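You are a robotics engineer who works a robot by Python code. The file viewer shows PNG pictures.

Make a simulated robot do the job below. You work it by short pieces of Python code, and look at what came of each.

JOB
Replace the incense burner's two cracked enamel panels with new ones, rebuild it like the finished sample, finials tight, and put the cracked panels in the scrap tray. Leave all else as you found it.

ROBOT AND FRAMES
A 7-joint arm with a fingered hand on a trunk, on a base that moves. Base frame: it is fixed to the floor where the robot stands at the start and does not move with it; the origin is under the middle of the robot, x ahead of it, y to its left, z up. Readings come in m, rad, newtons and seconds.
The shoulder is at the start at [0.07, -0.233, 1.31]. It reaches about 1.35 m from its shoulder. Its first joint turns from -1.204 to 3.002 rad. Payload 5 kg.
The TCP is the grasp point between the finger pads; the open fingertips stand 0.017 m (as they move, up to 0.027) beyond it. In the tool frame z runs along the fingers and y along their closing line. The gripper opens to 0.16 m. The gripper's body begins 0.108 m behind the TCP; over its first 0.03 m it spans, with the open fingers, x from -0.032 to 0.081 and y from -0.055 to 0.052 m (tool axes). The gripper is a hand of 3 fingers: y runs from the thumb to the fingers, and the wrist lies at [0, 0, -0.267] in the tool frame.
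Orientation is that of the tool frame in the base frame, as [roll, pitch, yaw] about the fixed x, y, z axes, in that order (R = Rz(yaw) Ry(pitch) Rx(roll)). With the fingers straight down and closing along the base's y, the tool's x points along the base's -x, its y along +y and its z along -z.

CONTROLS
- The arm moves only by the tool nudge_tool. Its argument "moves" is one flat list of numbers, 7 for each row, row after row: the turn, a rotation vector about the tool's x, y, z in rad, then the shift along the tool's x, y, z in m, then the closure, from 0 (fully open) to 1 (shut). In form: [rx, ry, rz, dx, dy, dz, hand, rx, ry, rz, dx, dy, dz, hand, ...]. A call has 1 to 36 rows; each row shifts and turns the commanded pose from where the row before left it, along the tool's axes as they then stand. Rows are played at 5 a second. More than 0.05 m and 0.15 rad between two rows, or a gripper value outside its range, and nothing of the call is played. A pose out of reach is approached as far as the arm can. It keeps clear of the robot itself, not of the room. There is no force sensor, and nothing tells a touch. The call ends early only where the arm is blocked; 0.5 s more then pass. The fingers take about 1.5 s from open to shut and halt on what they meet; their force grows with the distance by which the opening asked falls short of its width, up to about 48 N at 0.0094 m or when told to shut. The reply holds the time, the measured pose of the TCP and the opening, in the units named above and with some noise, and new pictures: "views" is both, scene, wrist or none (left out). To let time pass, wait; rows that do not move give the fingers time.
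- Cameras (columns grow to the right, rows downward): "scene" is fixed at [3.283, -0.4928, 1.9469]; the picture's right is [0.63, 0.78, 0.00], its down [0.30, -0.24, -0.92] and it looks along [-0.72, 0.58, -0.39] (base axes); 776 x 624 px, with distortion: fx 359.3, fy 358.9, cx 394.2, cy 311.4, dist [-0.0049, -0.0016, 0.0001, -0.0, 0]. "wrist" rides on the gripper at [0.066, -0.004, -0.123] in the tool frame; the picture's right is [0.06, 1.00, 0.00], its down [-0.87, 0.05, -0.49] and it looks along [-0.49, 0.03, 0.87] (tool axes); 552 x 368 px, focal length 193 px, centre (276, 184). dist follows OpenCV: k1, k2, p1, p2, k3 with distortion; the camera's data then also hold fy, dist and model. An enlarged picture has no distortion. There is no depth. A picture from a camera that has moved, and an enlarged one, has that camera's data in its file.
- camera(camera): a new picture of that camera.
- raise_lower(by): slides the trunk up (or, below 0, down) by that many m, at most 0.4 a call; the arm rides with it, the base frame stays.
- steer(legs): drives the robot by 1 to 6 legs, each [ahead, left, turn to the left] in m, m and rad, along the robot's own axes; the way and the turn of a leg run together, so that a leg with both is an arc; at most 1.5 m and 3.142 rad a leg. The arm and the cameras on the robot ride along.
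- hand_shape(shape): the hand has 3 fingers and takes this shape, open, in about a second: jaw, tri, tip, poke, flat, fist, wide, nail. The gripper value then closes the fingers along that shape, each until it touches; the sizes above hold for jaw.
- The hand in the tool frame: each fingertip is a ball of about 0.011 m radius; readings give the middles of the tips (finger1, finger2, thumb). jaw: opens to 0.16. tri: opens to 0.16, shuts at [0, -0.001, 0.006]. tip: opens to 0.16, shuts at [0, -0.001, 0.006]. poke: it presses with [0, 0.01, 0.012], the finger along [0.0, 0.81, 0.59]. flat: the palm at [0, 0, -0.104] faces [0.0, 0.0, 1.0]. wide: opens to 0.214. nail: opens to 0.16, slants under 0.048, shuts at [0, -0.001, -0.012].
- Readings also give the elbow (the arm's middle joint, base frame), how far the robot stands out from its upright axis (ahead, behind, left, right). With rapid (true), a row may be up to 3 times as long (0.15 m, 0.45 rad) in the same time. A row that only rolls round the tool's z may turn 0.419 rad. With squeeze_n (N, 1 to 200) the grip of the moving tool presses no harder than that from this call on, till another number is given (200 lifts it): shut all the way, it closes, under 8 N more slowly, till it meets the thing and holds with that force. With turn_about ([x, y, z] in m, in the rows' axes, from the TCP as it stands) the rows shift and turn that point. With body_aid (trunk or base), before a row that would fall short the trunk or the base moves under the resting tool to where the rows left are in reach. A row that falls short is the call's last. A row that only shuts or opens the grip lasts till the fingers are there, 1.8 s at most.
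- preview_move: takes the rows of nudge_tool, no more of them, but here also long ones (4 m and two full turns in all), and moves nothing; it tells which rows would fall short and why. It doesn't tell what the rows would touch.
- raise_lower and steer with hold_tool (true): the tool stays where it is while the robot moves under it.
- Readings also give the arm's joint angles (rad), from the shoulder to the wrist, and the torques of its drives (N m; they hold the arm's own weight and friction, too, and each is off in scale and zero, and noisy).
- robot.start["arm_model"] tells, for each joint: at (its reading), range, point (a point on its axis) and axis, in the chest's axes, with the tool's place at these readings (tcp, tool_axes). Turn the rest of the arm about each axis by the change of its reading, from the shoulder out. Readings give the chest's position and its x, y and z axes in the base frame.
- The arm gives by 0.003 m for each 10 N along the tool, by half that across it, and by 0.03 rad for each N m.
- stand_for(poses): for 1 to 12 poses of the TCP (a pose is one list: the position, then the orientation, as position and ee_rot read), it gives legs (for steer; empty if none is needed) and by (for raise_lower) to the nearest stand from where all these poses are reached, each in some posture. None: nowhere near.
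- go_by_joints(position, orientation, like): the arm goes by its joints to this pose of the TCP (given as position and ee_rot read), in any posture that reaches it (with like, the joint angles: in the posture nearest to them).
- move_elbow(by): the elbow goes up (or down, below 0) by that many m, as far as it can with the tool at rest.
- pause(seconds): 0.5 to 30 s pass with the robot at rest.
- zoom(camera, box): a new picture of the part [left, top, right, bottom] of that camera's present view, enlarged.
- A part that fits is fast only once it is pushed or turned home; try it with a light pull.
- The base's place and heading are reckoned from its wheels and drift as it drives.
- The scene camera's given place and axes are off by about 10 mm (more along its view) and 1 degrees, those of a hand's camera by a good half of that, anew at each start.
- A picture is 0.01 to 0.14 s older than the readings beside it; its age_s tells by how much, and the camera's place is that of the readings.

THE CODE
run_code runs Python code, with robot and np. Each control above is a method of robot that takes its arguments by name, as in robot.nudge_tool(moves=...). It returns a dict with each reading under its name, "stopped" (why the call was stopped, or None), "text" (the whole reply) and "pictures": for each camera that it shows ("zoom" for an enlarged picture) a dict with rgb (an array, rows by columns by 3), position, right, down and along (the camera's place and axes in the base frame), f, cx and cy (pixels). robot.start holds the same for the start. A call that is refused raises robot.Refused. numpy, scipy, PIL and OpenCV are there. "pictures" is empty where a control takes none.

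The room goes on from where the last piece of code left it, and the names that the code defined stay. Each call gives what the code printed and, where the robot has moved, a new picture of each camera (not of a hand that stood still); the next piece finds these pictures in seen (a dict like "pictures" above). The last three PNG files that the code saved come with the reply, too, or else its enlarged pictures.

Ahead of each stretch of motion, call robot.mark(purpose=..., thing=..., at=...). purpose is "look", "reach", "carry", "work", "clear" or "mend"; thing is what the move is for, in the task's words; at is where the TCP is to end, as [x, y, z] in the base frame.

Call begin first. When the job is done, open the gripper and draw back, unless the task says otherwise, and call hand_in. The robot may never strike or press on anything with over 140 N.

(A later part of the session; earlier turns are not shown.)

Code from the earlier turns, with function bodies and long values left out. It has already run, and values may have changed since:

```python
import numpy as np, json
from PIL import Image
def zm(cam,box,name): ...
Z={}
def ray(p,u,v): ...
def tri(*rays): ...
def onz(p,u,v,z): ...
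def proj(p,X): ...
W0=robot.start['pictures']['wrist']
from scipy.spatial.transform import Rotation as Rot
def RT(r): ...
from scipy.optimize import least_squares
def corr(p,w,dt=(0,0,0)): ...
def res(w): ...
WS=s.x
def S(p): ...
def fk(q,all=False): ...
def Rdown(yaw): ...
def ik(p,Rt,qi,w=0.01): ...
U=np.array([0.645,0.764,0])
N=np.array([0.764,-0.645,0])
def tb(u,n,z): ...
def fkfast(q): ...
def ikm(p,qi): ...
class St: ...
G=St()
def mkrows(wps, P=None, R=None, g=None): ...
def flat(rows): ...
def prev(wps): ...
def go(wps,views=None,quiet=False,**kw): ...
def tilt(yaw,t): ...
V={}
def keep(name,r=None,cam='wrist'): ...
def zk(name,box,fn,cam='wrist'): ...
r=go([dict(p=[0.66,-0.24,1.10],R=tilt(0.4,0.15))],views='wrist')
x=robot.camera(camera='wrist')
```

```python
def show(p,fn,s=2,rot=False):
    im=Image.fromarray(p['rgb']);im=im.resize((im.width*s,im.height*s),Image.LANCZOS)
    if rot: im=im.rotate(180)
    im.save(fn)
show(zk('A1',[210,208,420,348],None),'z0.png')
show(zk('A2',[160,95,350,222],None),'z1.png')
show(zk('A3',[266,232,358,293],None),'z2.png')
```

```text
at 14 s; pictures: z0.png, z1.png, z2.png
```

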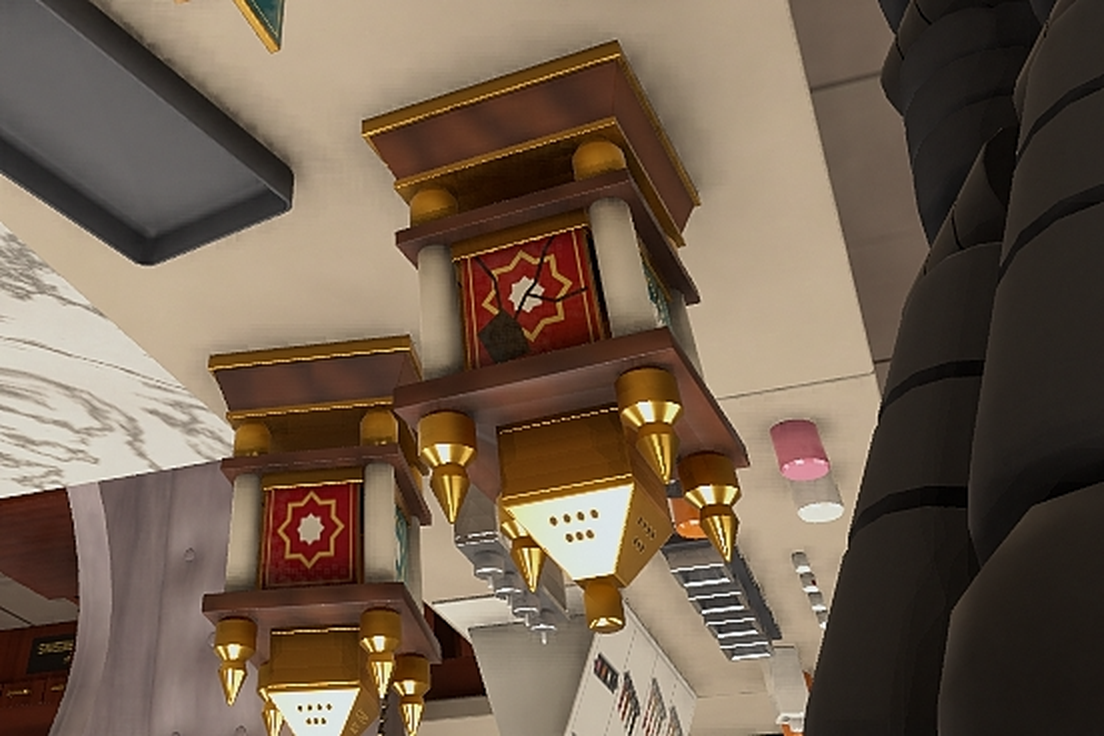

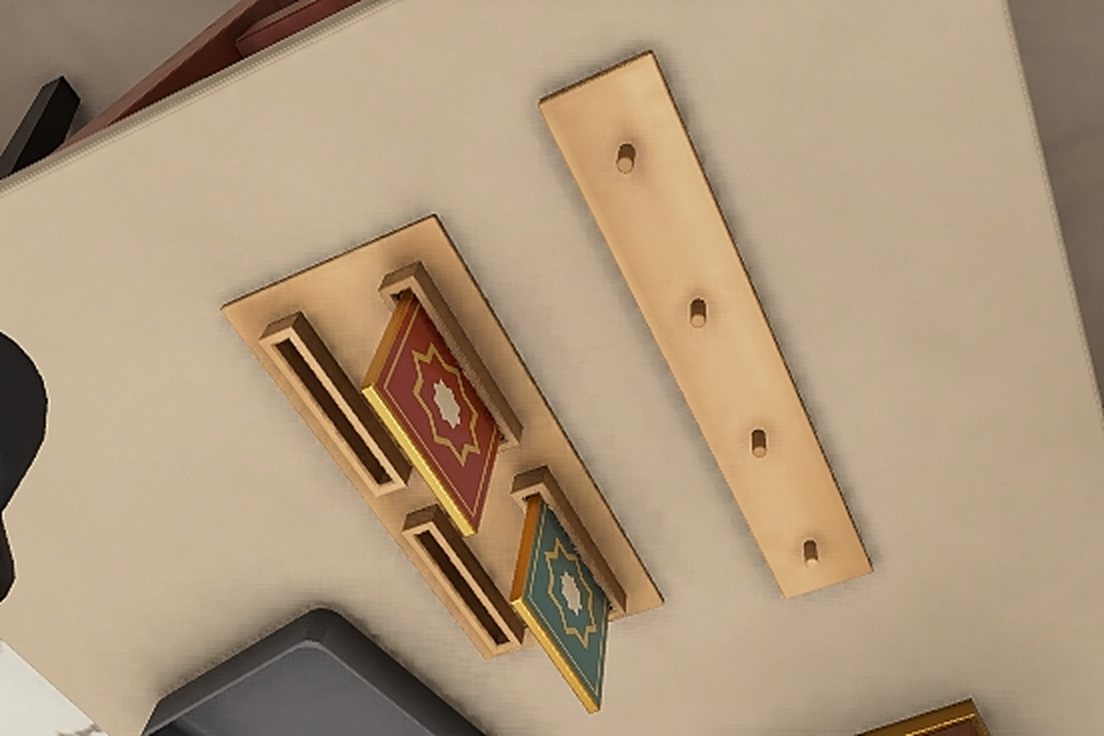

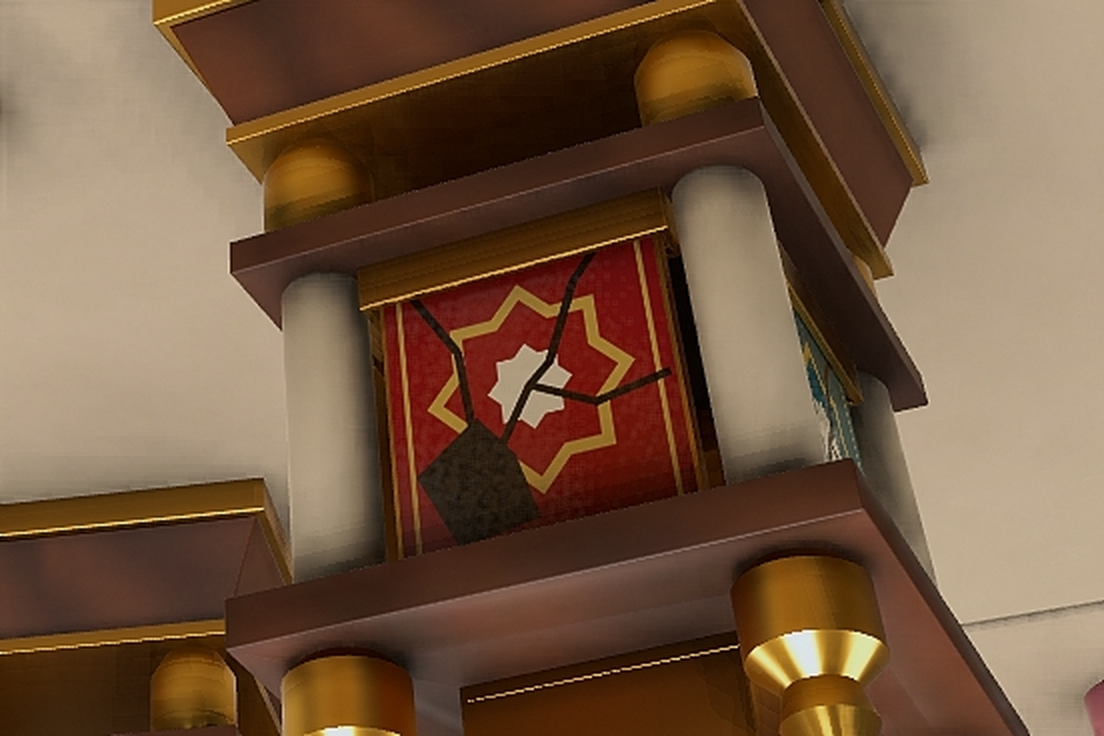

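```python
A=V['A1'];F=S(Z['f'])
pairs=dict(roofPM=((395,406),(158,252)),roofMP=((749,465),(580,126)),tipPM=((451,523),(198,138)),tipMM=((666,485),(284,51)),tipMP=((727,562),(507,48)),tipPP=((531,593),(429,134)),knob=((607,624),(345,27)),basePM=((363,121),(186,603)),deckPM=((396,245),(200,433)))
for k,(a,b_) in pairs.items():
    print(k,*tri(ray(A,a[0]/2,a[1]/2),ray(F,*b_)))
show(zk('A4',[286,272,378,333],None),'z0.png')
show(zk('A5',[310,250,356,281],None),'z1.png')
```

```text
roofPM [ 0.9913 -0.0508  1.0034] [0.001202636206688127, 0.0012026362066882286]
roofMP [0.9637 0.1268 1.0038] [0.0013459025165202879, 0.0013459025165201246]
tipPM [ 0.9881 -0.0272  1.0469] [0.0012971639352651592, 0.0012971639352648728]
tipMM [0.914  0.0269 1.0474] [0.0009972553282171942, 0.0009972553282171779]
tipMP [0.9675 0.1016 1.0473] [0.000914454595925267, 0.0009144545959253613]
tipPP [1.0416 0.0473 1.0473] [0.00128544307077014, 0.0012854430707699607]
knob [0.9773 0.0378 1.0761] [0.0010644592270074272, 0.001064459227007187]
basePM [ 0.9946 -0.0663  0.8488] [0.0023214684317370286, 0.002321468431737178]
deckPM [ 0.9928 -0.0481  0.9217] [0.0022792951973904314, 0.002279295197390321]
at 14 s; pictures: z0.png, z1.png
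```

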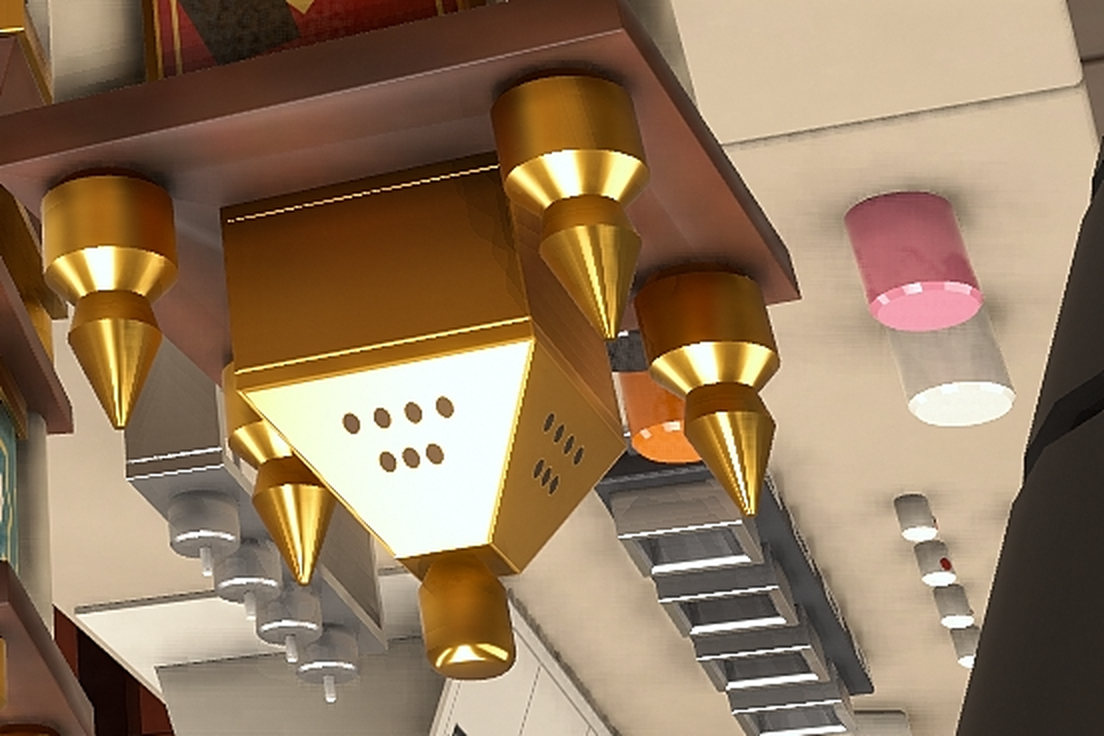

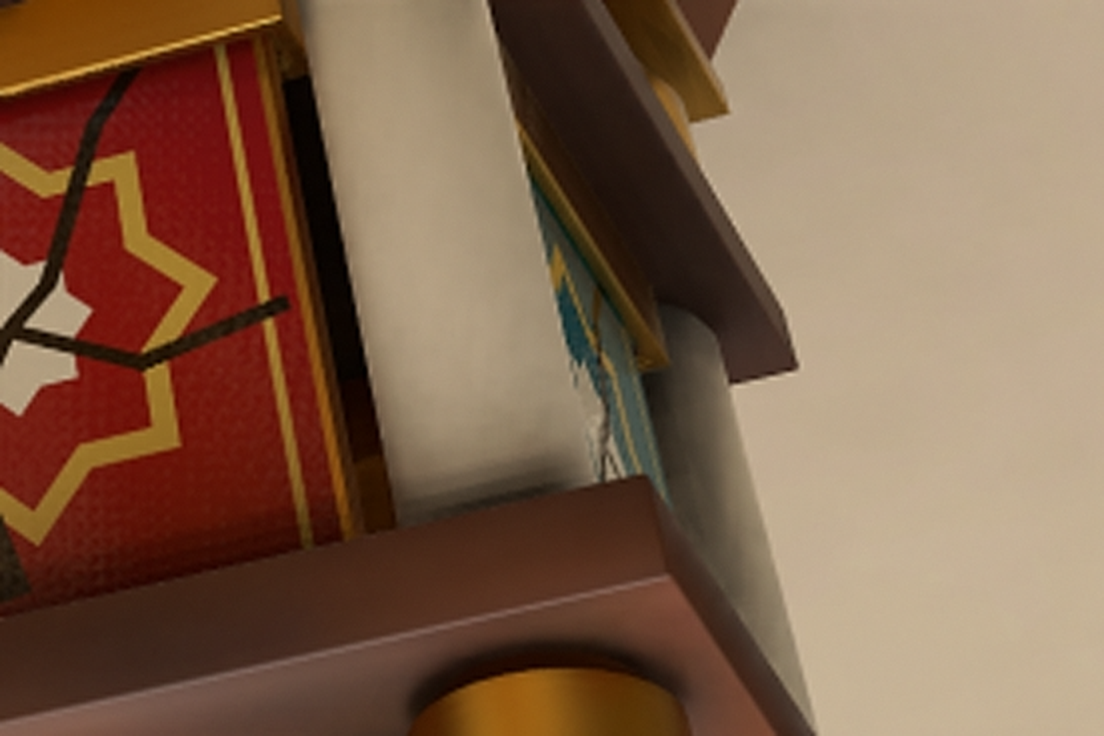

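```python
import cv2
def ortho(p,z,c,half,res=0.001,ax=None):
    ex,ey=ax if ax is not None else (N,U)
    n=int(2*half/res)
    a=(np.arange(n)+.5-n/2)*res
    # picture up = ex, picture left = ey
    X=np.array([c[0],c[1],z])[None,None,:]-a[:,None,None]*ex[None,None,:]-a[None,:,None]*ey[None,None,:]
    uv=proj(p,X.reshape(-1,3)).reshape(n,n,2).astype(np.float32)
    return cv2.remap(p['rgb'],uv[...,0],uv[...,1],cv2.INTER_CUBIC)
c=tb(0.4,0.25,0)
im=np.hstack([ortho(V['A'],0.848,c,0.45,0.0012),ortho(S(Z['b']),0.848,c,0.45,0.0012)])
Image.fromarray(im).save('z0.png')
A4=V['A4']
def depth(p,X): return (np.array(X)-p['position'])@p['along']
for nm,X,w in[('finMM',[0.914,0.0269,1.012],140),('knob',[0.9773,0.0378,1.07],92)]:
    print(nm,w/2/A4['f']*depth(A4,X))
A2=V['A2']
for k,uv in dict(p1=(626,164),p2=(698,319),p3=(759,449),p4=(811,559)).items():
    print(k,onz(A2,uv[0]/2,uv[1]/2,0.862))
```

```text
finMM 0.02570293519079346
knob 0.0165964967032967
p1 [ 0.71   -0.2345  0.862 ]
p2 [ 0.7487 -0.1883  0.862 ]
p3 [ 0.7874 -0.1419  0.862 ]
p4 [ 0.8256 -0.0958  0.862 ]
at 14 s; pictures: z0.png
```

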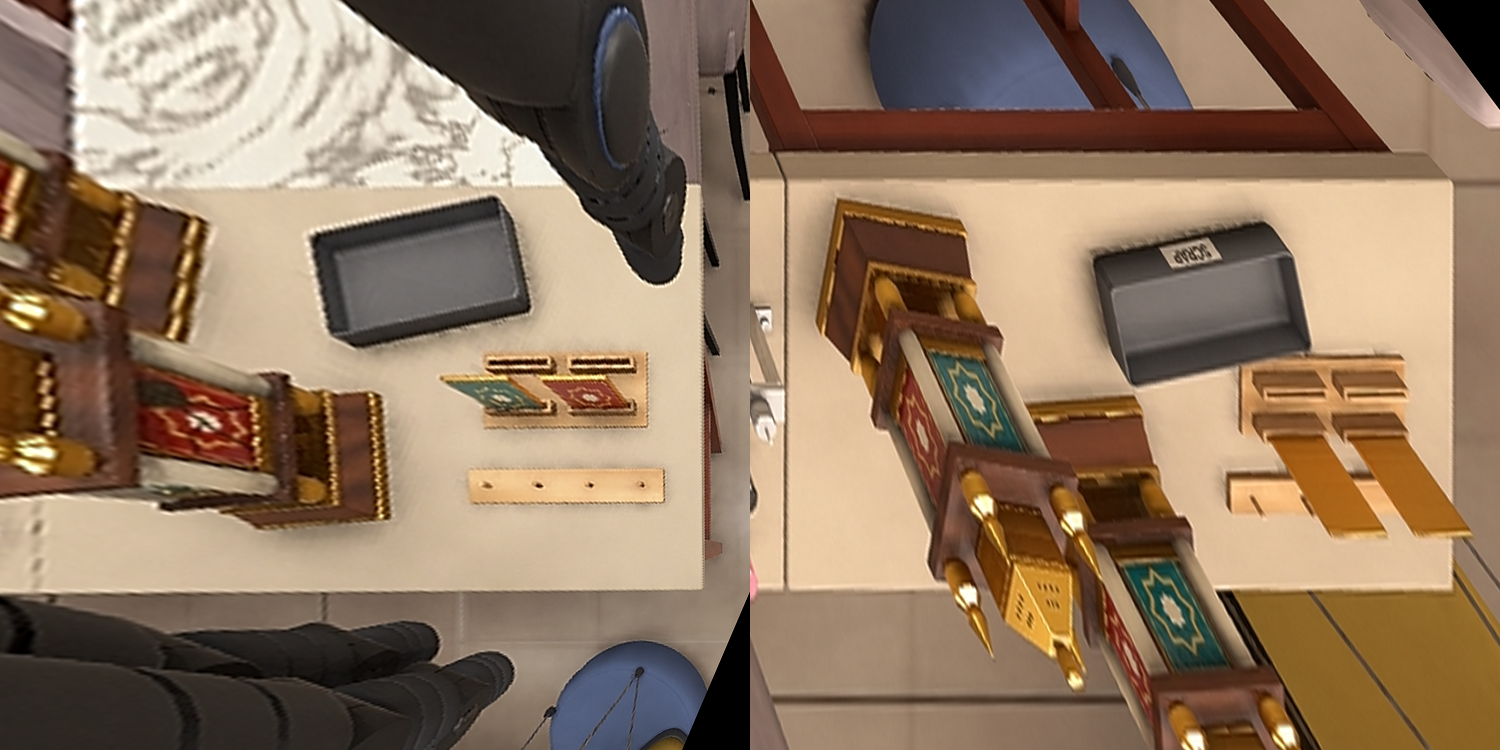

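```python
robot.mark(purpose='reach',thing="burner's lid",at=[0.978,0.037,1.076])
r=go([dict(p=[0.85,-0.075,1.135],R=tilt(0.75,0.05),g=0.3)],views='wrist')
keep('B',r);print(r['fingertips'])
```

```text
t 15.9 pos [ 0.8485 -0.0757  1.138 ] err mm [-1.5 -0.7  3. ] rot err [ 0.    -0.004 -0.006] w 0.112 q [0.099, 2.164, -0.091, 2.279, -1.122, 0.442, 0.075]
[[0.0147, 0.0643, 0.0073], [-0.0145, 0.0632, 0.0065], [-0.0001, -0.0673, 0.0058]]
at 16 s; pictures: scene, wrist
```

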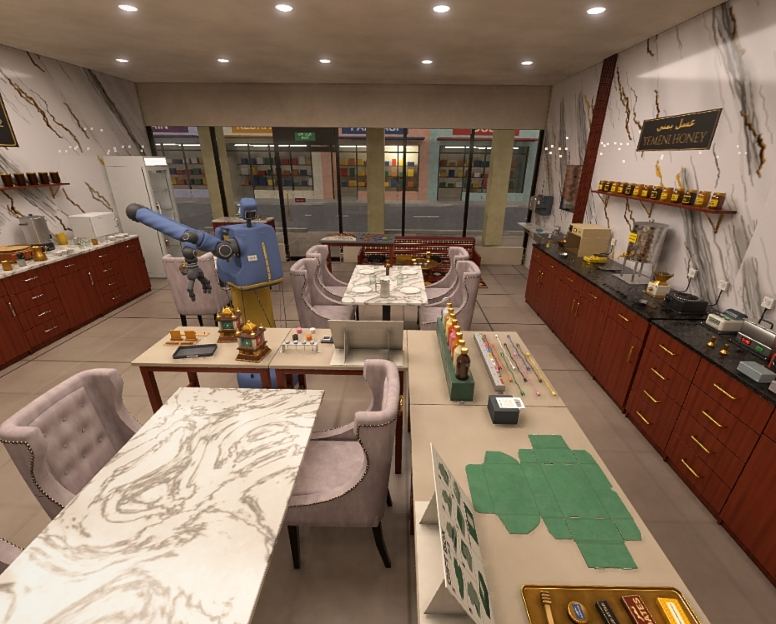

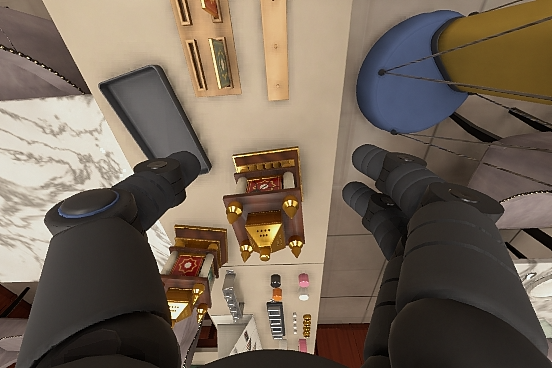

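```python
show(zk('B1',[170,140,365,270],None),'z0.png')
show(zk('B2',[155,0,320,110],None),'z1.png')
show(zk('B3',[140,218,290,318],None),'z2.png')
```

```text
at 16 s; pictures: z0.png, z1.png, z2.png
```

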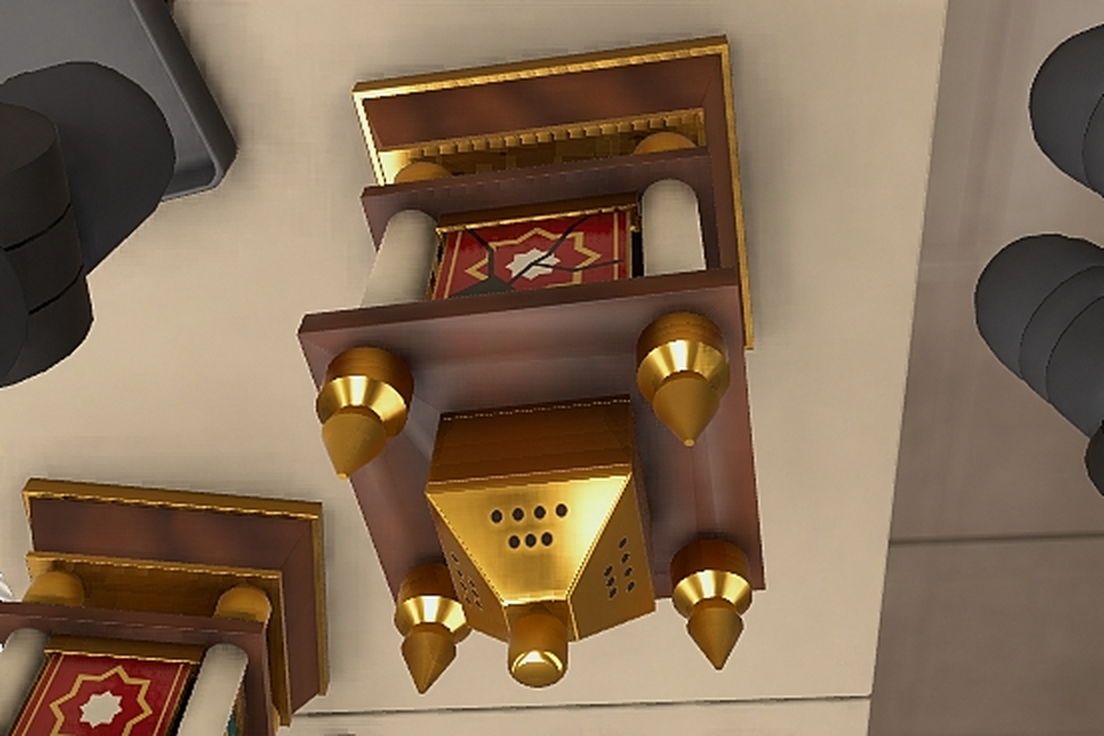

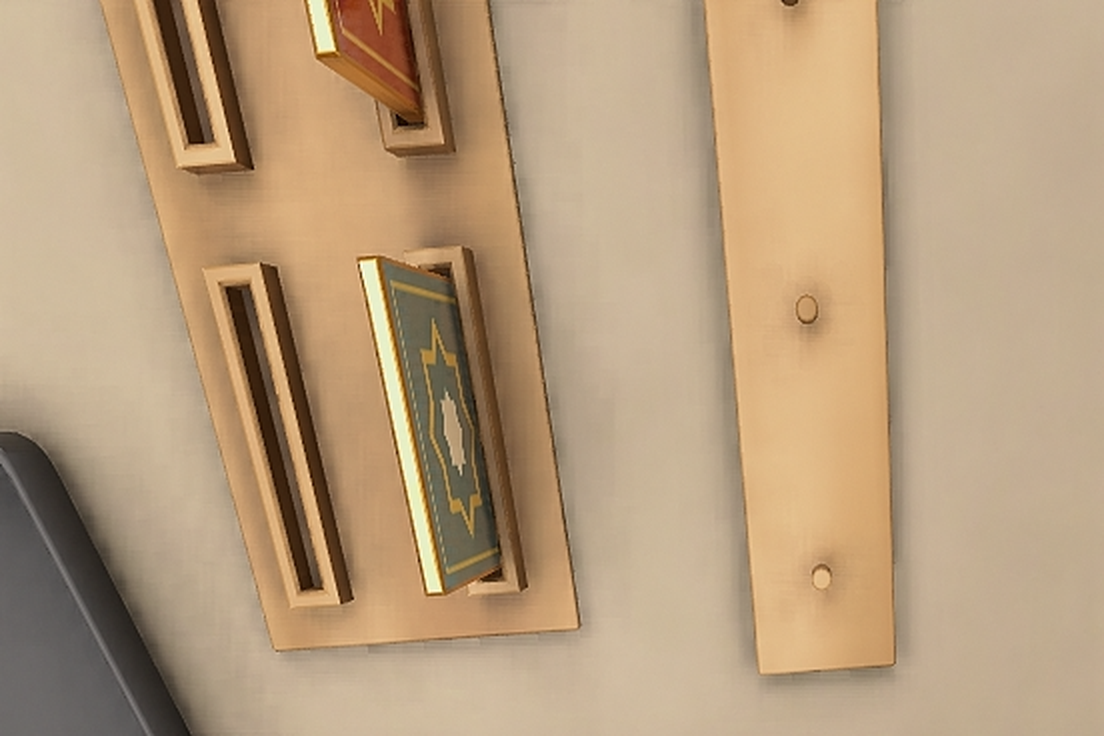

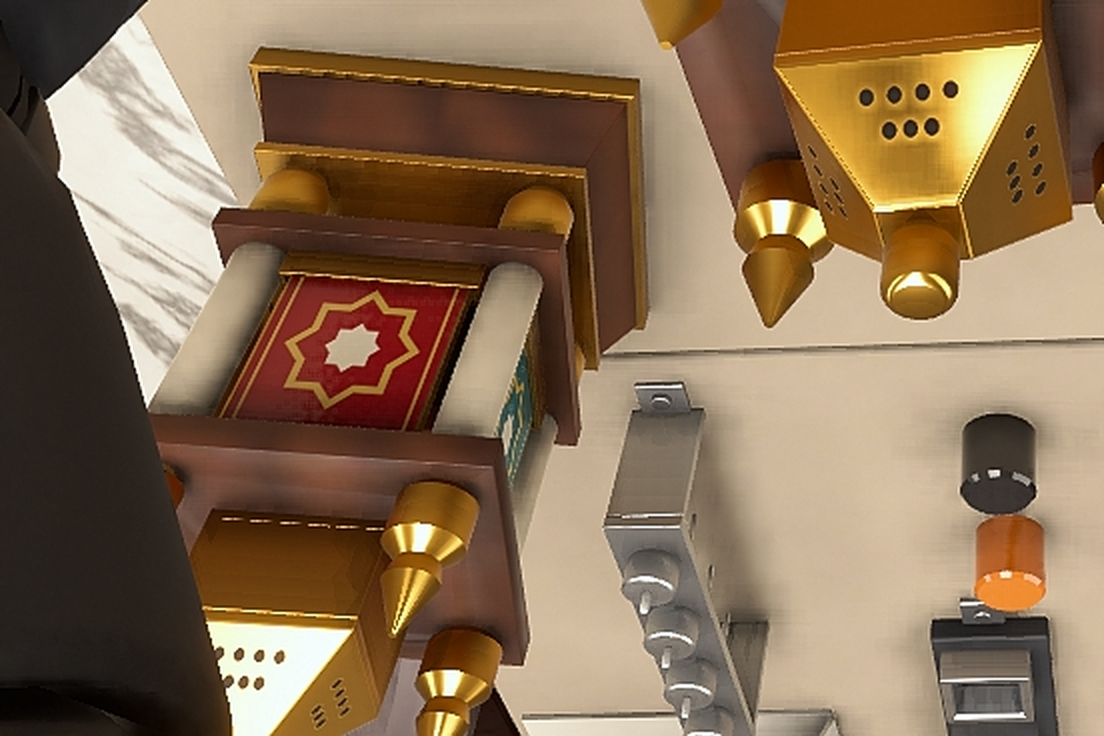

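```python
for k in('A','A1','A2','A4','B','B1','B2','B3'): print(k,V[k]['position'],V[k]['along'],V[k]['f'])
V['S_f']=Z['f'];V['S_b']=Z['b']
OBS=[]
def ob(view,s=2,**pts):
    for k,uv in pts.items():
        OBS[:]=[o for o in OBS if not(o[0]==view and o[1]==k)]
        OBS.append((view,k,uv[0]/s,uv[1]/s))
ob('A1',roofPM=(395,406),roofMM=(673,346),roofMP=(749,465),basePMb=(363,121),baseMMb=(617,41))
ob('A4',tipPM=(121,428),tipMM=(611,338),tipMP=(750,514),tipPP=(304,582),roofMP=(801,299),roofMM=(624,31),domeMM=(532,339),domePM=(235,391),domeMP=(624,441))
ob('A2',peg1=(626,164),peg2=(698,319),peg3=(759,449),peg4=(811,559),pbA=(540,105),pbB=(652,54),pbC=(872,572),pbD=(786,598),rkA=(221,308),rkB=(435,216),rkC=(663,603),rkD=(488,659),tealA=(511,602),tealB=(521,598),tealC=(600,710),redC=(478,532),redA=(362,391))
ob('B1',roofPM=(299,334),roofMM=(738,286),roofMP=(764,588),tipPM=(342,476),tipMM=(689,442),tipMP=(720,667),tipPP=(422,691),basePMb=(355,83),baseMMb=(726,36),domeMM=(632,474),domePM=(426,493),domeMP=(654,609))
ob('B2',peg3=(807,309),peg4=(821,577),pbC=(894,664),pbD=(759,673),rkC=(580,627),rkD=(276,651),tealA=(358,258),tealB=(380,257),tealC=(444,593),redC=(338,53))
ob('S_f',s=1,roofPM=(158,252),roofMP=(580,126),tipPM=(198,138),tipMM=(284,51),tipMP=(507,48),tipPP=(429,134),basePMb=(186,603))
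def station(v): 
    import re
    return re.match(r'[A-Za-z]+',v.split('_')[0]).group(0) if not v.startswith('S_') else 'S'
# nominal hand-eye from the start
Rs,Ps=RT(robot.start)
def camR(p): return np.column_stack([p['right'],p['down'],p['along']])
def ortn(M): u_,_,v_=np.linalg.svd(M);return u_@v_
HE_R=ortn(Rs.T@camR(W0));HE_t=Rs.T@(W0['position']-Ps);print(HE_R.T,HE_t)
for k in 'AB':
    Rk,Pk=V[k]['RT'];print(Rk.T@(V[k]['position']-Pk),Rot.from_matrix(ortn(Rk.T@camR(V[k]))@HE_R.T).as_rotvec())
```

```text
A [ 0.5825 -0.2767  1.213 ] [ 0.5568  0.2696 -0.7857] 192.6
A1 [ 0.5825 -0.2767  1.213 ] [ 0.5568  0.2696 -0.7857] 506.3
A2 [ 0.5825 -0.2767  1.213 ] [ 0.5568  0.2696 -0.7857] 558.1
A4 [ 0.5825 -0.2767  1.213 ] [ 0.5568  0.2696 -0.7857] 1155.7
B [ 0.7973 -0.1278  1.2575] [ 0.3744  0.3875 -0.8425] 192.6
B1 [ 0.7973 -0.1278  1.2575] [ 0.3744  0.3875 -0.8425] 545.2
B2 [ 0.7973 -0.1278  1.2575] [ 0.3744  0.3875 -0.8425] 644.4
B3 [ 0.7973 -0.1278  1.2575] [ 0.3744  0.3875 -0.8425] 708.8
[[ 0.0615  0.9981  0.0009]
 [-0.8693  0.054  -0.4913]
 [-0.4904  0.0294  0.871 ]] [ 0.0637 -0.0028 -0.1247]
[ 0.0656 -0.0042 -0.1238] [-0.0002 -0.0007 -0.0022]
[ 0.0665 -0.0039 -0.1232] [-0.003  -0.0025 -0.0029]
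at 16 s; pictures: none, as the robot has not moved
```

```python
L=[]
for i in range(5):
    r=robot.pause(seconds=0.5);c=robot.camera(camera='wrist')['pictures']['wrist']
    Rk,Pk=RT(r)
    L.append((Pk,Rk,c))
    print(r['t'],Pk,r['ee_rot'],c['position'],c['along'],Rk.T@(c['position']-Pk),r['joint angles'])
```

```text
16.4 [ 0.8494 -0.0744  1.1364] [-3.141, 0.056, -2.396] [ 0.7999 -0.1274  1.2567] [ 0.3758  0.3866 -0.8422] [ 0.0655 -0.0054 -0.1242] [0.098, 2.162, -0.091, 2.279, -1.121, 0.442, 0.075]
17.0 [ 0.8499 -0.0745  1.1356] [-3.14, 0.053, -2.396] [ 0.7994 -0.1258  1.2551] [ 0.3747  0.3865 -0.8427] [ 0.0655 -0.0036 -0.1231] [0.096, 2.162, -0.089, 2.279, -1.121, 0.44, 0.077]
17.5 [ 0.8498 -0.0745  1.1356] [-3.14, 0.053, -2.396] [ 0.7993 -0.1258  1.2551] [ 0.3747  0.3865 -0.8427] [ 0.0655 -0.0036 -0.1231] [0.096, 2.162, -0.089, 2.279, -1.121, 0.44, 0.077]
18.0 [ 0.8498 -0.0745  1.1356] [-3.14, 0.053, -2.396] [ 0.7993 -0.1258  1.2551] [ 0.3747  0.3865 -0.8427] [ 0.0655 -0.0036 -0.1231] [0.096, 2.162, -0.089, 2.279, -1.121, 0.44, 0.077]
18.5 [ 0.8498 -0.0745  1.1356] [-3.14, 0.053, -2.396] [ 0.7993 -0.1258  1.2551] [ 0.3747  0.3865 -0.8427] [ 0.0655 -0.0036 -0.1231] [0.096, 2.162, -0.089, 2.279, -1.121, 0.44, 0.077]
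at 18 s; pictures: scene, wrist
```

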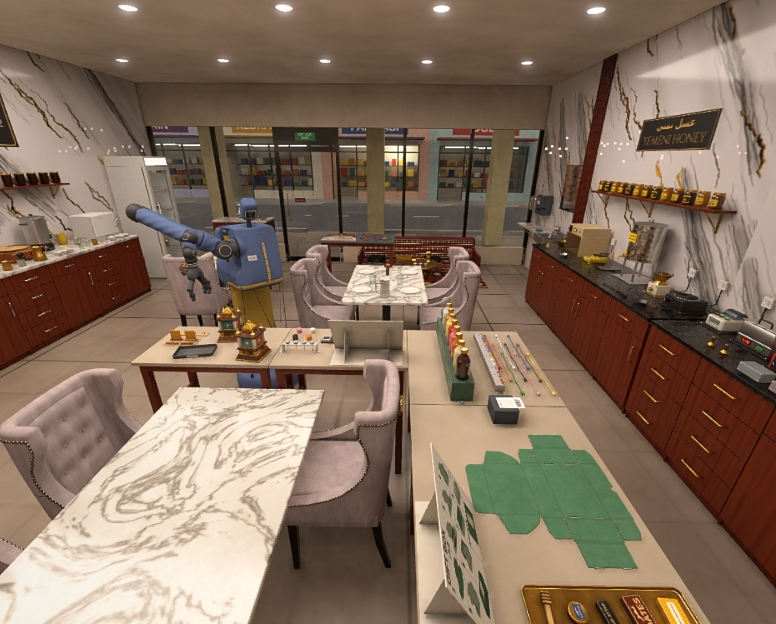

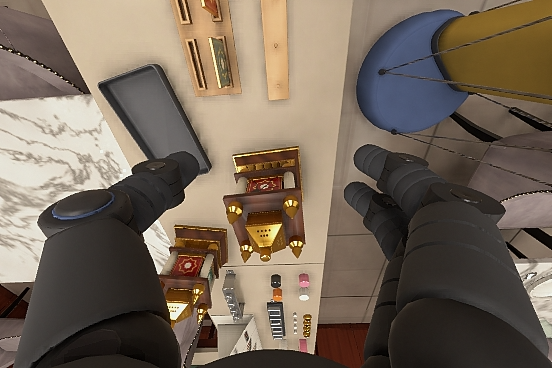

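```python
HE_t=np.array([0.066,-0.004,-0.123])
_r=np.array([0.06,1.0,0.0]);
HE_R=ortn(np.mean([Rs.T@camR(W0)]+[V[k]['RT'][0].T@camR(V[k]) for k in 'AB']+[a[1].T@camR(a[2]) for a in L[:2]],axis=0))
def toolpose(p):
    # tool pose: mean of the one behind the camera's data and the reading
    Rc=ortn(camR(p))@HE_R.T;Pc=p['position']-Rc@HE_t
    if 'RT' in p and np.linalg.norm(p['RT'][1]-Pc)<0.004:
        Rm=ortn(Rc+p['RT'][0]);Pw=(p['position']-Rm@HE_t+p['RT'][1])/2
        return Rm,Pw
    return Rc,Pc
def mkcam(p,Rt,Pt,he):
    Rc=Rt@Rot.from_rotvec(he[:3]).as_matrix()@HE_R;q=dict(p)
    q['right'],q['down'],q['along']=Rc.T;q['position']=Pt+Rt@(HE_t+he[3:6]);q['f']=p['f']*(1+he[6]);q['tool']=(Rt,Pt);return q
from scipy.sparse import lil_matrix
BA={}
def runBA(verbose=True,extra=None):
    names=sorted({o[1] for o in OBS});cnt={n:len({station(o[0]) for o in OBS if o[1]==n}) for n in names}
    names=[n for n in names if cnt[n]>1];obs=[o for o in OBS if o[1] in names]
    sts=sorted({station(o[0]) for o in obs}-{'S'})
    TP={}
    for s_ in sts:
        v=[o[0] for o in obs if station(o[0])==s_][0];TP[s_]=toolpose(V[v])
    def cams(x):
        he=x[:7];sc=x[7:13];C={}
        for v in {o[0] for o in obs}:
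            s_=station(v)
            if s_=='S': C[v]=corr(V[v],sc[:3],sc[3:])
            else:
                d=x[13+6*sts.index(s_):][:6];C[v]=mkcam(V[v],Rot.from_rotvec(d[:3]).as_matrix()@TP[s_][0],TP[s_][1]+d[3:],he)
        return C
    x0=np.r_[BA.get('he',np.zeros(7)),WS,0,0,0,np.zeros(6*len(sts))];n0=len(x0)
    C=cams(x0)
    x0=np.r_[x0,np.concatenate([tri(*[ray(C[o[0]],o[2],o[3]) for o in obs if o[1]==n])[0] for n in names])]
    sig=np.r_[[.008]*3,[.005]*3,.003,[.02]*3,[.02]*3,([.0015]*3+[.0006]*3)*len(sts)]
    def f(x):
        C=cams(x);X=dict(zip(names,x[n0:].reshape(-1,3)))
        e=[(proj(C[o[0]],X[o[1]])-o[2:4])/(1.5 if station(o[0])=='S' else 0.7) for o in obs]
        out=np.r_[np.concatenate(e),x[:n0]/sig]
        if extra: out=np.r_[out,extra(X,x[:7])]
        return out
    s=least_squares(f,x0,loss='soft_l1',x_scale=1e-3,f_scale=2.0)
    x=s.x;BA.update(he=x[:7],sc=x[7:13],X=dict(zip(names,x[n0:].reshape(-1,3))),C=cams(x),d={s_:x[13+6*i:][:6] for i,s_ in enumerate(sts)})
    BA['TP']={s_:(Rot.from_rotvec(BA['d'][s_][:3]).as_matrix()@TP[s_][0],TP[s_][1]+BA['d'][s_][3:]) for s_ in sts}
    cov=np.linalg.inv(s.jac.T@s.jac);sd=np.sqrt(np.diag(cov))
    if verbose:
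        print('he',x[:7],'\n sd',sd[:7],'\nscene',x[7:13],'rms',np.sqrt(np.mean(s.fun[:2*len(obs)]**2)))
        for i,o in enumerate(obs):
            e=s.fun[2*i:2*i+2]
            if np.abs(e).max()>2.5: print('  big',o[:2],e)
        for s_ in sts: print(s_,BA['d'][s_])
        for i,n in enumerate(names): print(n,BA['X'][n],(sd[n0+3*i:][:3]*1000).round(1))
def cam(v):
    p=V[v];s_=station(v)
    if s_=='S': return corr(p,BA['sc'][:3],BA['sc'][3:])
    Rt,Pt=BA['TP'][s_] if s_ in BA['TP'] else toolpose(p)
    return mkcam(p,Rt,Pt,BA['he'])
runBA()
```

```text
he [ 0.004  -0.0034  0.0034 -0.0007 -0.0012 -0.0004  0.    ] 
 sd [0.0058 0.0038 0.0051 0.0037 0.004  0.0049 0.0028] 
scene [ 0.0083 -0.0099 -0.0059 -0.0003  0.0091 -0.0048] rms 0.47043883362792316
A [-0.      0.     -0.0009 -0.     -0.      0.0001]
B [ 0.0001 -0.0001  0.0007  0.      0.     -0.0001]
baseMMb [0.8777 0.0197 0.8519] [4.  3.9 5.5]
basePMb [ 0.9993 -0.0678  0.8508] [4.4 4.5 5.3]
domeMM [0.942  0.0298 1.0399] [4. 4. 5.]
domeMP [0.9762 0.077  1.0384] [4.1 4.1 5.1]
domePM [ 0.9889 -0.0039  1.0396] [4.2 4.2 5. ]
pbC [ 0.828  -0.0681  0.8562] [3.9 3.9 5.2]
pbD [ 0.8578 -0.0933  0.8562] [4.1 4.1 5.2]
peg3 [ 0.7885 -0.1452  0.8659] [4.  4.  5.1]
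peg4 [ 0.827  -0.0997  0.8656] [4.  4.  5.2]
redC [ 0.8276 -0.2351  0.9234] [4.2 4.4 5. ]
rkC [ 0.8869 -0.1375  0.8532] [4.3 4.3 5.2]
rkD [ 0.9553 -0.1943  0.8535] [4.7 4.7 5.2]
roofMM [0.893  0.022  1.0067] [3.8 3.8 5. ]
roofMP [0.9678 0.1255 1.0063] [4.  4.  5.2]
roofPM [ 0.9968 -0.0518  1.0051] [4.3 4.2 5. ]
tealA [ 0.8512 -0.2134  0.9244] [4.2 4.3 5. ]
tealB [ 0.8479 -0.2106  0.9239] [4.2 4.3 5. ]
tealC [ 0.8888 -0.1625  0.9241] [4.2 4.3 5. ]
tipMM [0.9176 0.0259 1.0485] [3.9 3.9 5. ]
tipMP [0.9712 0.1004 1.0486] [4.  4.  5.1]
tipPM [ 0.9923 -0.0279  1.0487] [4.2 4.2 5. ]
tipPP [1.0457 0.0465 1.0486] [4.3 4.2 5.1]
at 18 s; pictures: none, as the robot has not moved
```

```python
G.last=r
def sphere_outline(p,c,rad,n=60):
    d=c-p['position'];D=np.linalg.norm(d);d/=D;a=np.cross(d,[0.3,0.2,1]);a/=np.linalg.norm(a);b=np.cross(d,a)
    t=np.linspace(0,2*np.pi,n);rr=rad*np.sqrt(1-(rad/D)**2);cc=p['position']+d*(D-rad**2/D)
    return proj(p,cc+rr*(np.cos(t)[:,None]*a+np.sin(t)[:,None]*b))
def draw(p,fn,lines=(),pts=(),s=2,gain=1):
    im=cv2.resize(np.clip(p['rgb'].astype(float)*gain,0,255).astype(np.uint8),None,fx=s,fy=s,interpolation=cv2.INTER_CUBIC)
    for l in lines: cv2.polylines(im,[np.round((np.array(l)*s-.5)*16).astype(np.int32)],False,(0,255,0),1,cv2.LINE_AA,4)
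    for q in pts: cv2.drawMarker(im,tuple(int(round(a*s-.5)) for a in q),(0,255,255),cv2.MARKER_CROSS,9,1)
    Image.fromarray(im).save(fn)
print(r['fingertips'],r['gripper_width'])
p=zk('Bb1',[150,100,420,280],None);c=cam('Bb1');Rt,Pt=c['tool']
draw(c,'z0.png',[sphere_outline(c,Pt+Rt@np.array(t),0.011) for t in r['fingertips']],gain=1.5)
```

```text
[[0.015, 0.0661, 0.0069], [-0.0146, 0.0661, 0.0068], [-0.0001, -0.0675, 0.0051]] 0.1115
at 18 s; pictures: z0.png
```

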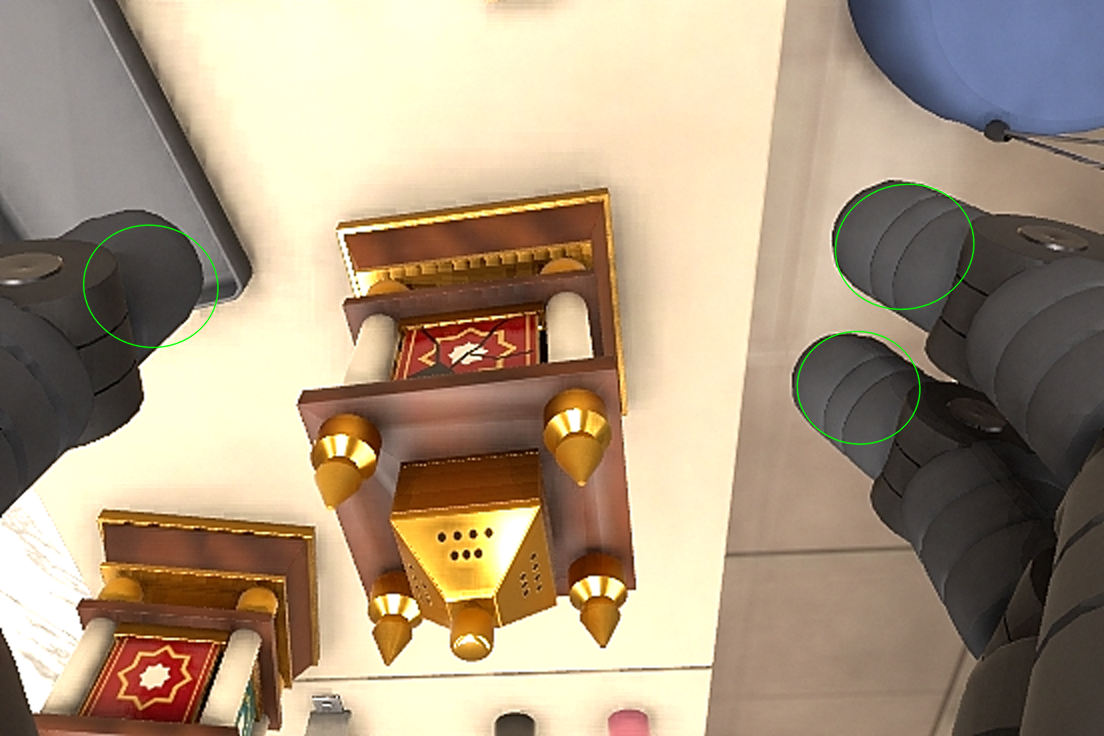

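```python
HOLD=dict(n=2)
YB=0.946
r=go([dict(p=[0.9817,0.0362,1.115],R=Rdown(YB),g=0.72,v=0.035),dict(n=3)],views='wrist')
keep('C',r);print(r['fingertips'])
show(zk('C1',[150,60,420,240],None),'z0.png')
```

```text
t 21.1 pos [0.9815 0.0377 1.1175] err mm [-0.2  1.5  2.5] rot err [-0.001 -0.004  0.004] w 0.0447 q [-0.415, 2.363, 0.311, 2.121, -0.976, 0.464, 0.096]
[[0.0149, 0.0321, 0.0055], [-0.0153, 0.0322, 0.0059], [-0.0002, -0.0333, 0.0051]]
at 21 s; pictures: scene, wrist, z0.png
```

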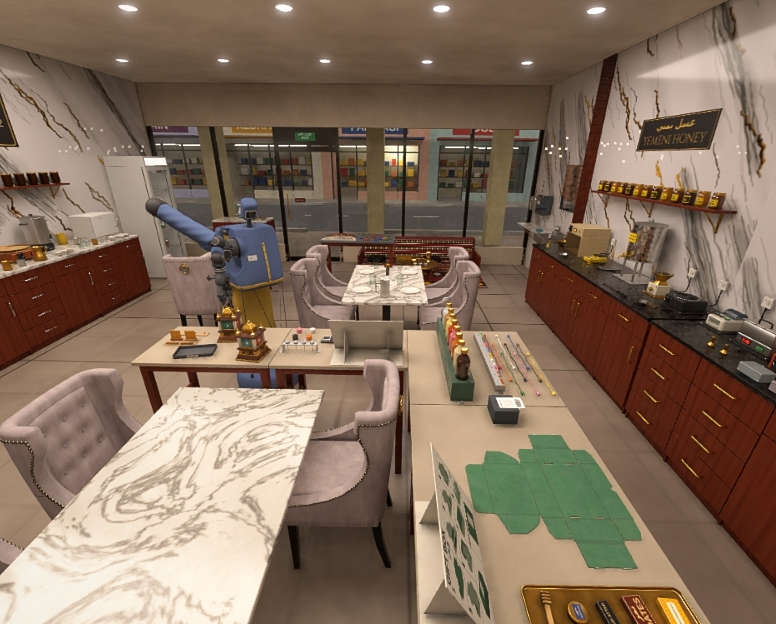

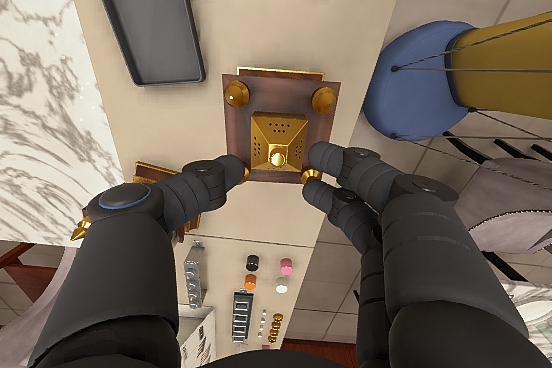

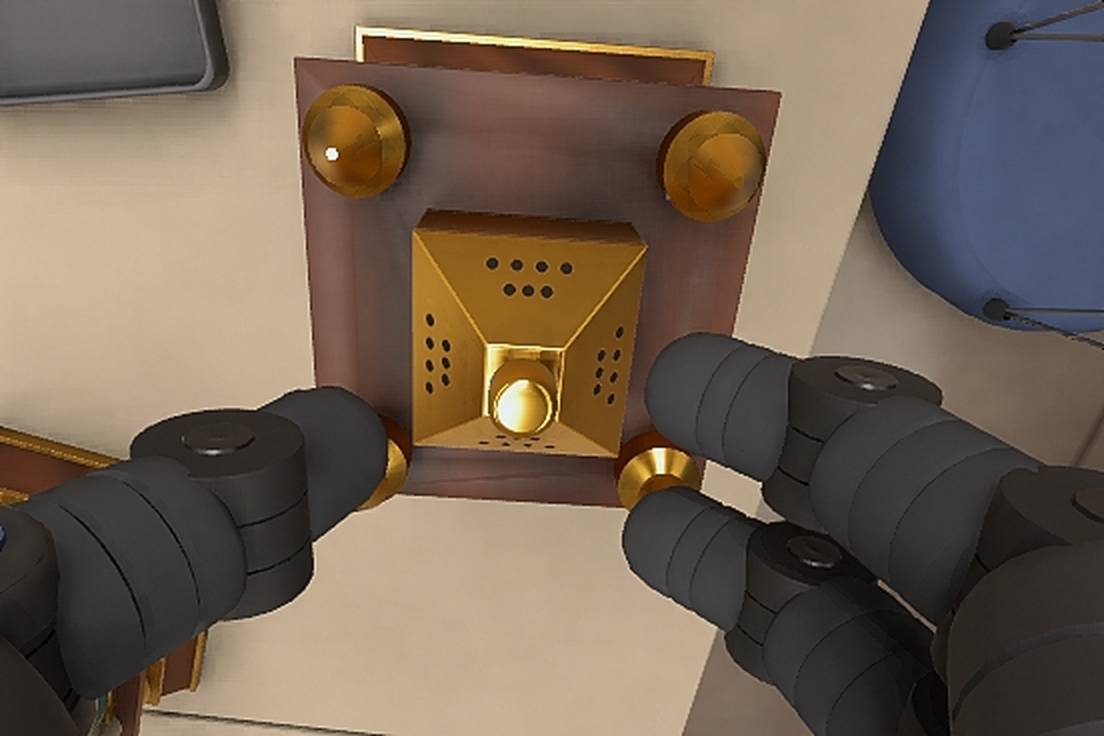

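```python
ob('C1',roofPM=(294,58),roofMM=(781,93),tipPM=(332,154),basePMb=(357,28),baseMMb=(714,53),domePM=(413,232),domeMM=(647,246),domeMP=(623,457),domePP=(413,444),knob=(522,406))
ob('B1',knob=(537,667));ob('A4',knob=(471,660));ob('S_f',s=1,knob=(346,28))
runBA()
rr=robot.zoom(camera='scene',box=[205,285,255,330]);V['S_c']=rr['pictures']['zoom'];c=cam('S_c');Rt,Pt=BA['TP']['C']
draw(c,'z0.png',[sphere_outline(c,Pt+Rt@np.array(t),0.011) for t in r['fingertips']],[proj(c,BA['X'][k]) for k in BA['X']],s=1,gain=1.3)
c=cam('C1')
draw(c,'z1.png',[sphere_outline(c,Pt+Rt@np.array(t),0.011) for t in r['fingertips']],[proj(c,BA['X'][k]) for k in BA['X']],gain=1.3)
print(Pt,Rt.T@(BA['X']['knob']-Pt))
```

```text
he [-0.0002 -0.0028  0.0013 -0.0009  0.0001  0.0001 -0.0009] 
 sd [0.005  0.0028 0.0046 0.0036 0.0038 0.0048 0.0028] 
scene [ 0.0129 -0.0108 -0.0051  0.0018  0.0089 -0.0037] rms 0.6210628611455354
  big ('C1', 'domeMP') [-3.291 -0.658]
A [ 0.0001  0.0003 -0.0007 -0.0001 -0.0002 -0.    ]
B [ 0.001  -0.0004  0.0011  0.0002  0.0007  0.0003]
C [-0.0009 -0.0001 -0.0004 -0.0001 -0.0004 -0.0003]
baseMMb [0.8753 0.0234 0.8518] [3.6 3.5 5.2]
basePMb [ 0.9979 -0.0642  0.8498] [4.1 4.1 5. ]
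domeMM [0.9406 0.0328 1.0397] [3.6 3.6 4.9]
domeMP [0.9741 0.08   1.0386] [3.7 3.6 5. ]
domePM [ 0.9877 -0.0007  1.0391] [3.8 3.8 4.9]
knob [0.9808 0.0392 1.0777] [3.7 3.7 4.9]
pbC [ 0.8261 -0.0651  0.8561] [3.6 3.6 5.1]
pbD [ 0.8559 -0.0901  0.8559] [3.8 3.8 5.1]
peg3 [ 0.7868 -0.1424  0.8656] [3.7 3.8 5.1]
peg4 [ 0.8252 -0.0967  0.8654] [3.7 3.7 5.1]
redC [ 0.8263 -0.2324  0.9227] [4.1 4.1 4.9]
rkC [ 0.8851 -0.1343  0.8527] [4.  4.  5.1]
rkD [ 0.9537 -0.191   0.8527] [4.4 4.3 5.1]
roofMM [0.8918 0.0253 1.0062] [3.5 3.4 4.9]
roofMP [0.9659 0.1288 1.0064] [3.6 3.6 5. ]
roofPM [ 0.9954 -0.049   1.0047] [4.  3.9 4.9]
tealA [ 0.8499 -0.2106  0.9237] [4.1 4.1 4.9]
tealB [ 0.8466 -0.2078  0.9232] [4.  4.1 4.9]
tealC [ 0.8873 -0.1596  0.9234] [4.  4.  4.9]
tipMM [0.9161 0.0288 1.0484] [3.6 3.6 4.9]
tipMP [0.9695 0.1034 1.0487] [3.6 3.6 5. ]
tipPM [ 0.9912 -0.0247  1.0481] [3.9 3.8 4.8]
tipPP [1.044  0.0496 1.0484] [3.9 3.8 4.9]
[0.9814 0.0369 1.1169] [-0.0015  0.0019  0.0392]
at 21 s; pictures: z0.png, z1.png
```

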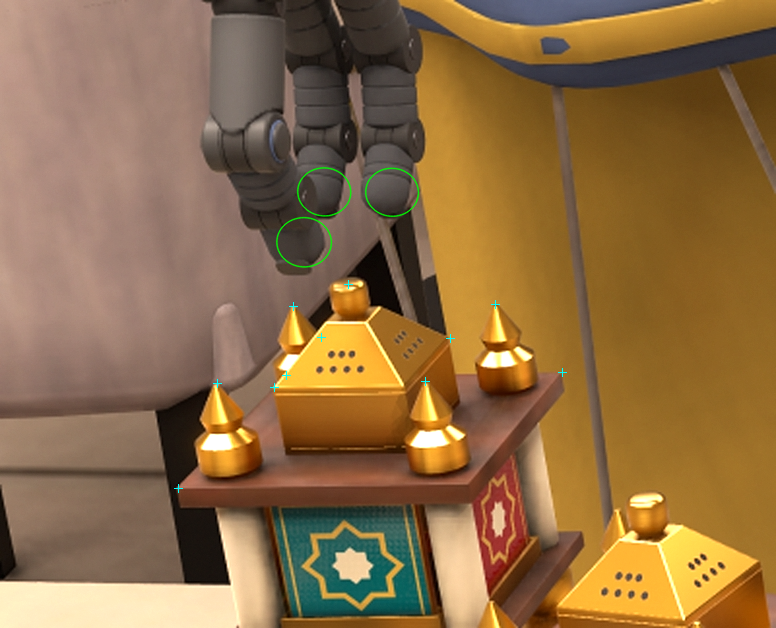

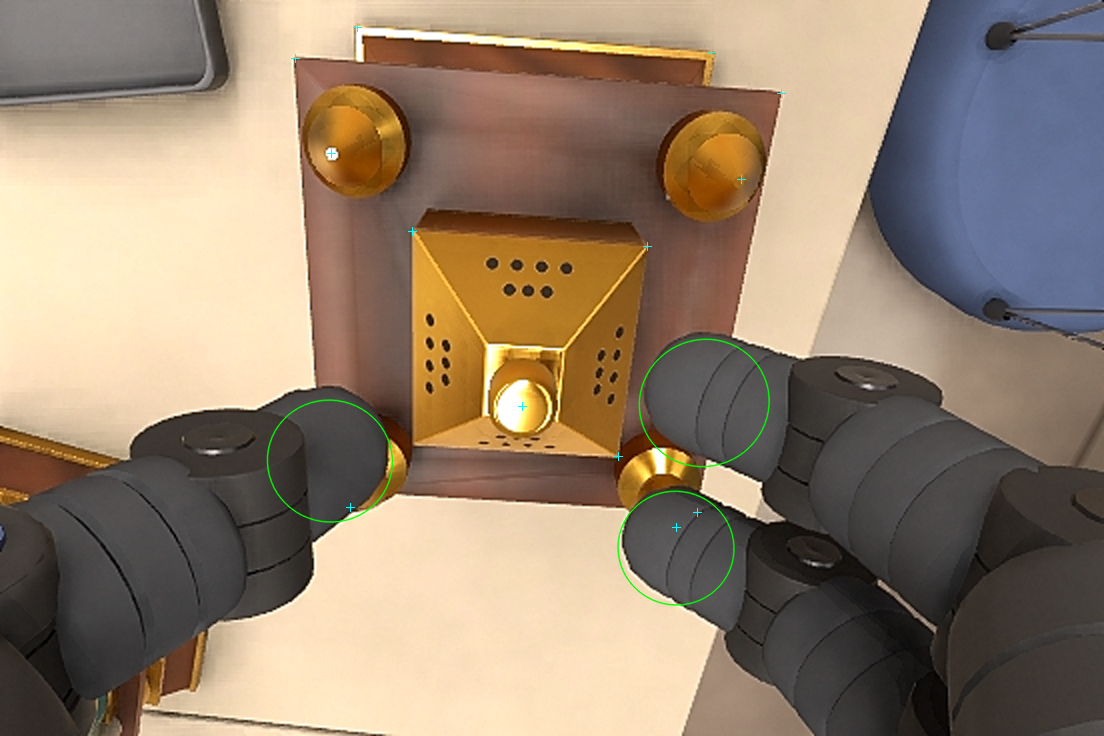

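```python
LID=np.array([0.9808,0.0398,1.032])
robot.mark(purpose='reach',thing="burner's lid",at=LID.tolist())
r=go([dict(p=LID+[0,0,0.055],g=0.53,n=2),dict(p=LID+[0,0,0.01],v=0.016),dict(p=LID,n=2),dict(n=1)])
print(r['fingertips'])
r=go([dict(g=1.0,n=1),dict(n=2)],squeeze_n=10,views='wrist');print(r['fingertips']);keep('D',r)
show(zk('D1',[130,60,430,260],None),'z0.png')
V['S_d']=zm('scene',[205,295,255,340],'z1.png')
```

```text
t 22.9 pos [0.9803 0.0411 1.0337] err mm [-0.5  1.3  1.7] rot err [-0.001 -0.003  0.004] w 0.0744 q [-0.552, 2.344, 0.304, 2.14, -0.901, 0.326, 0.127]
[[0.0147, 0.0481, 0.0067], [-0.0153, 0.0483, 0.0061], [0.0002, -0.049, 0.0049]]
t 24.7 pos [0.9802 0.0411 1.034 ] err mm [-0.6  1.3  2. ] rot err [-0.001 -0.003  0.004] w 0.053 q [-0.552, 2.342, 0.304, 2.142, -0.902, 0.326, 0.127]
[[0.015, 0.0368, 0.0063], [-0.0149, 0.0368, 0.0066], [-0.0007, -0.0387, 0.0053]]
at 25 s; pictures: scene, wrist, z0.png, z1.png
```

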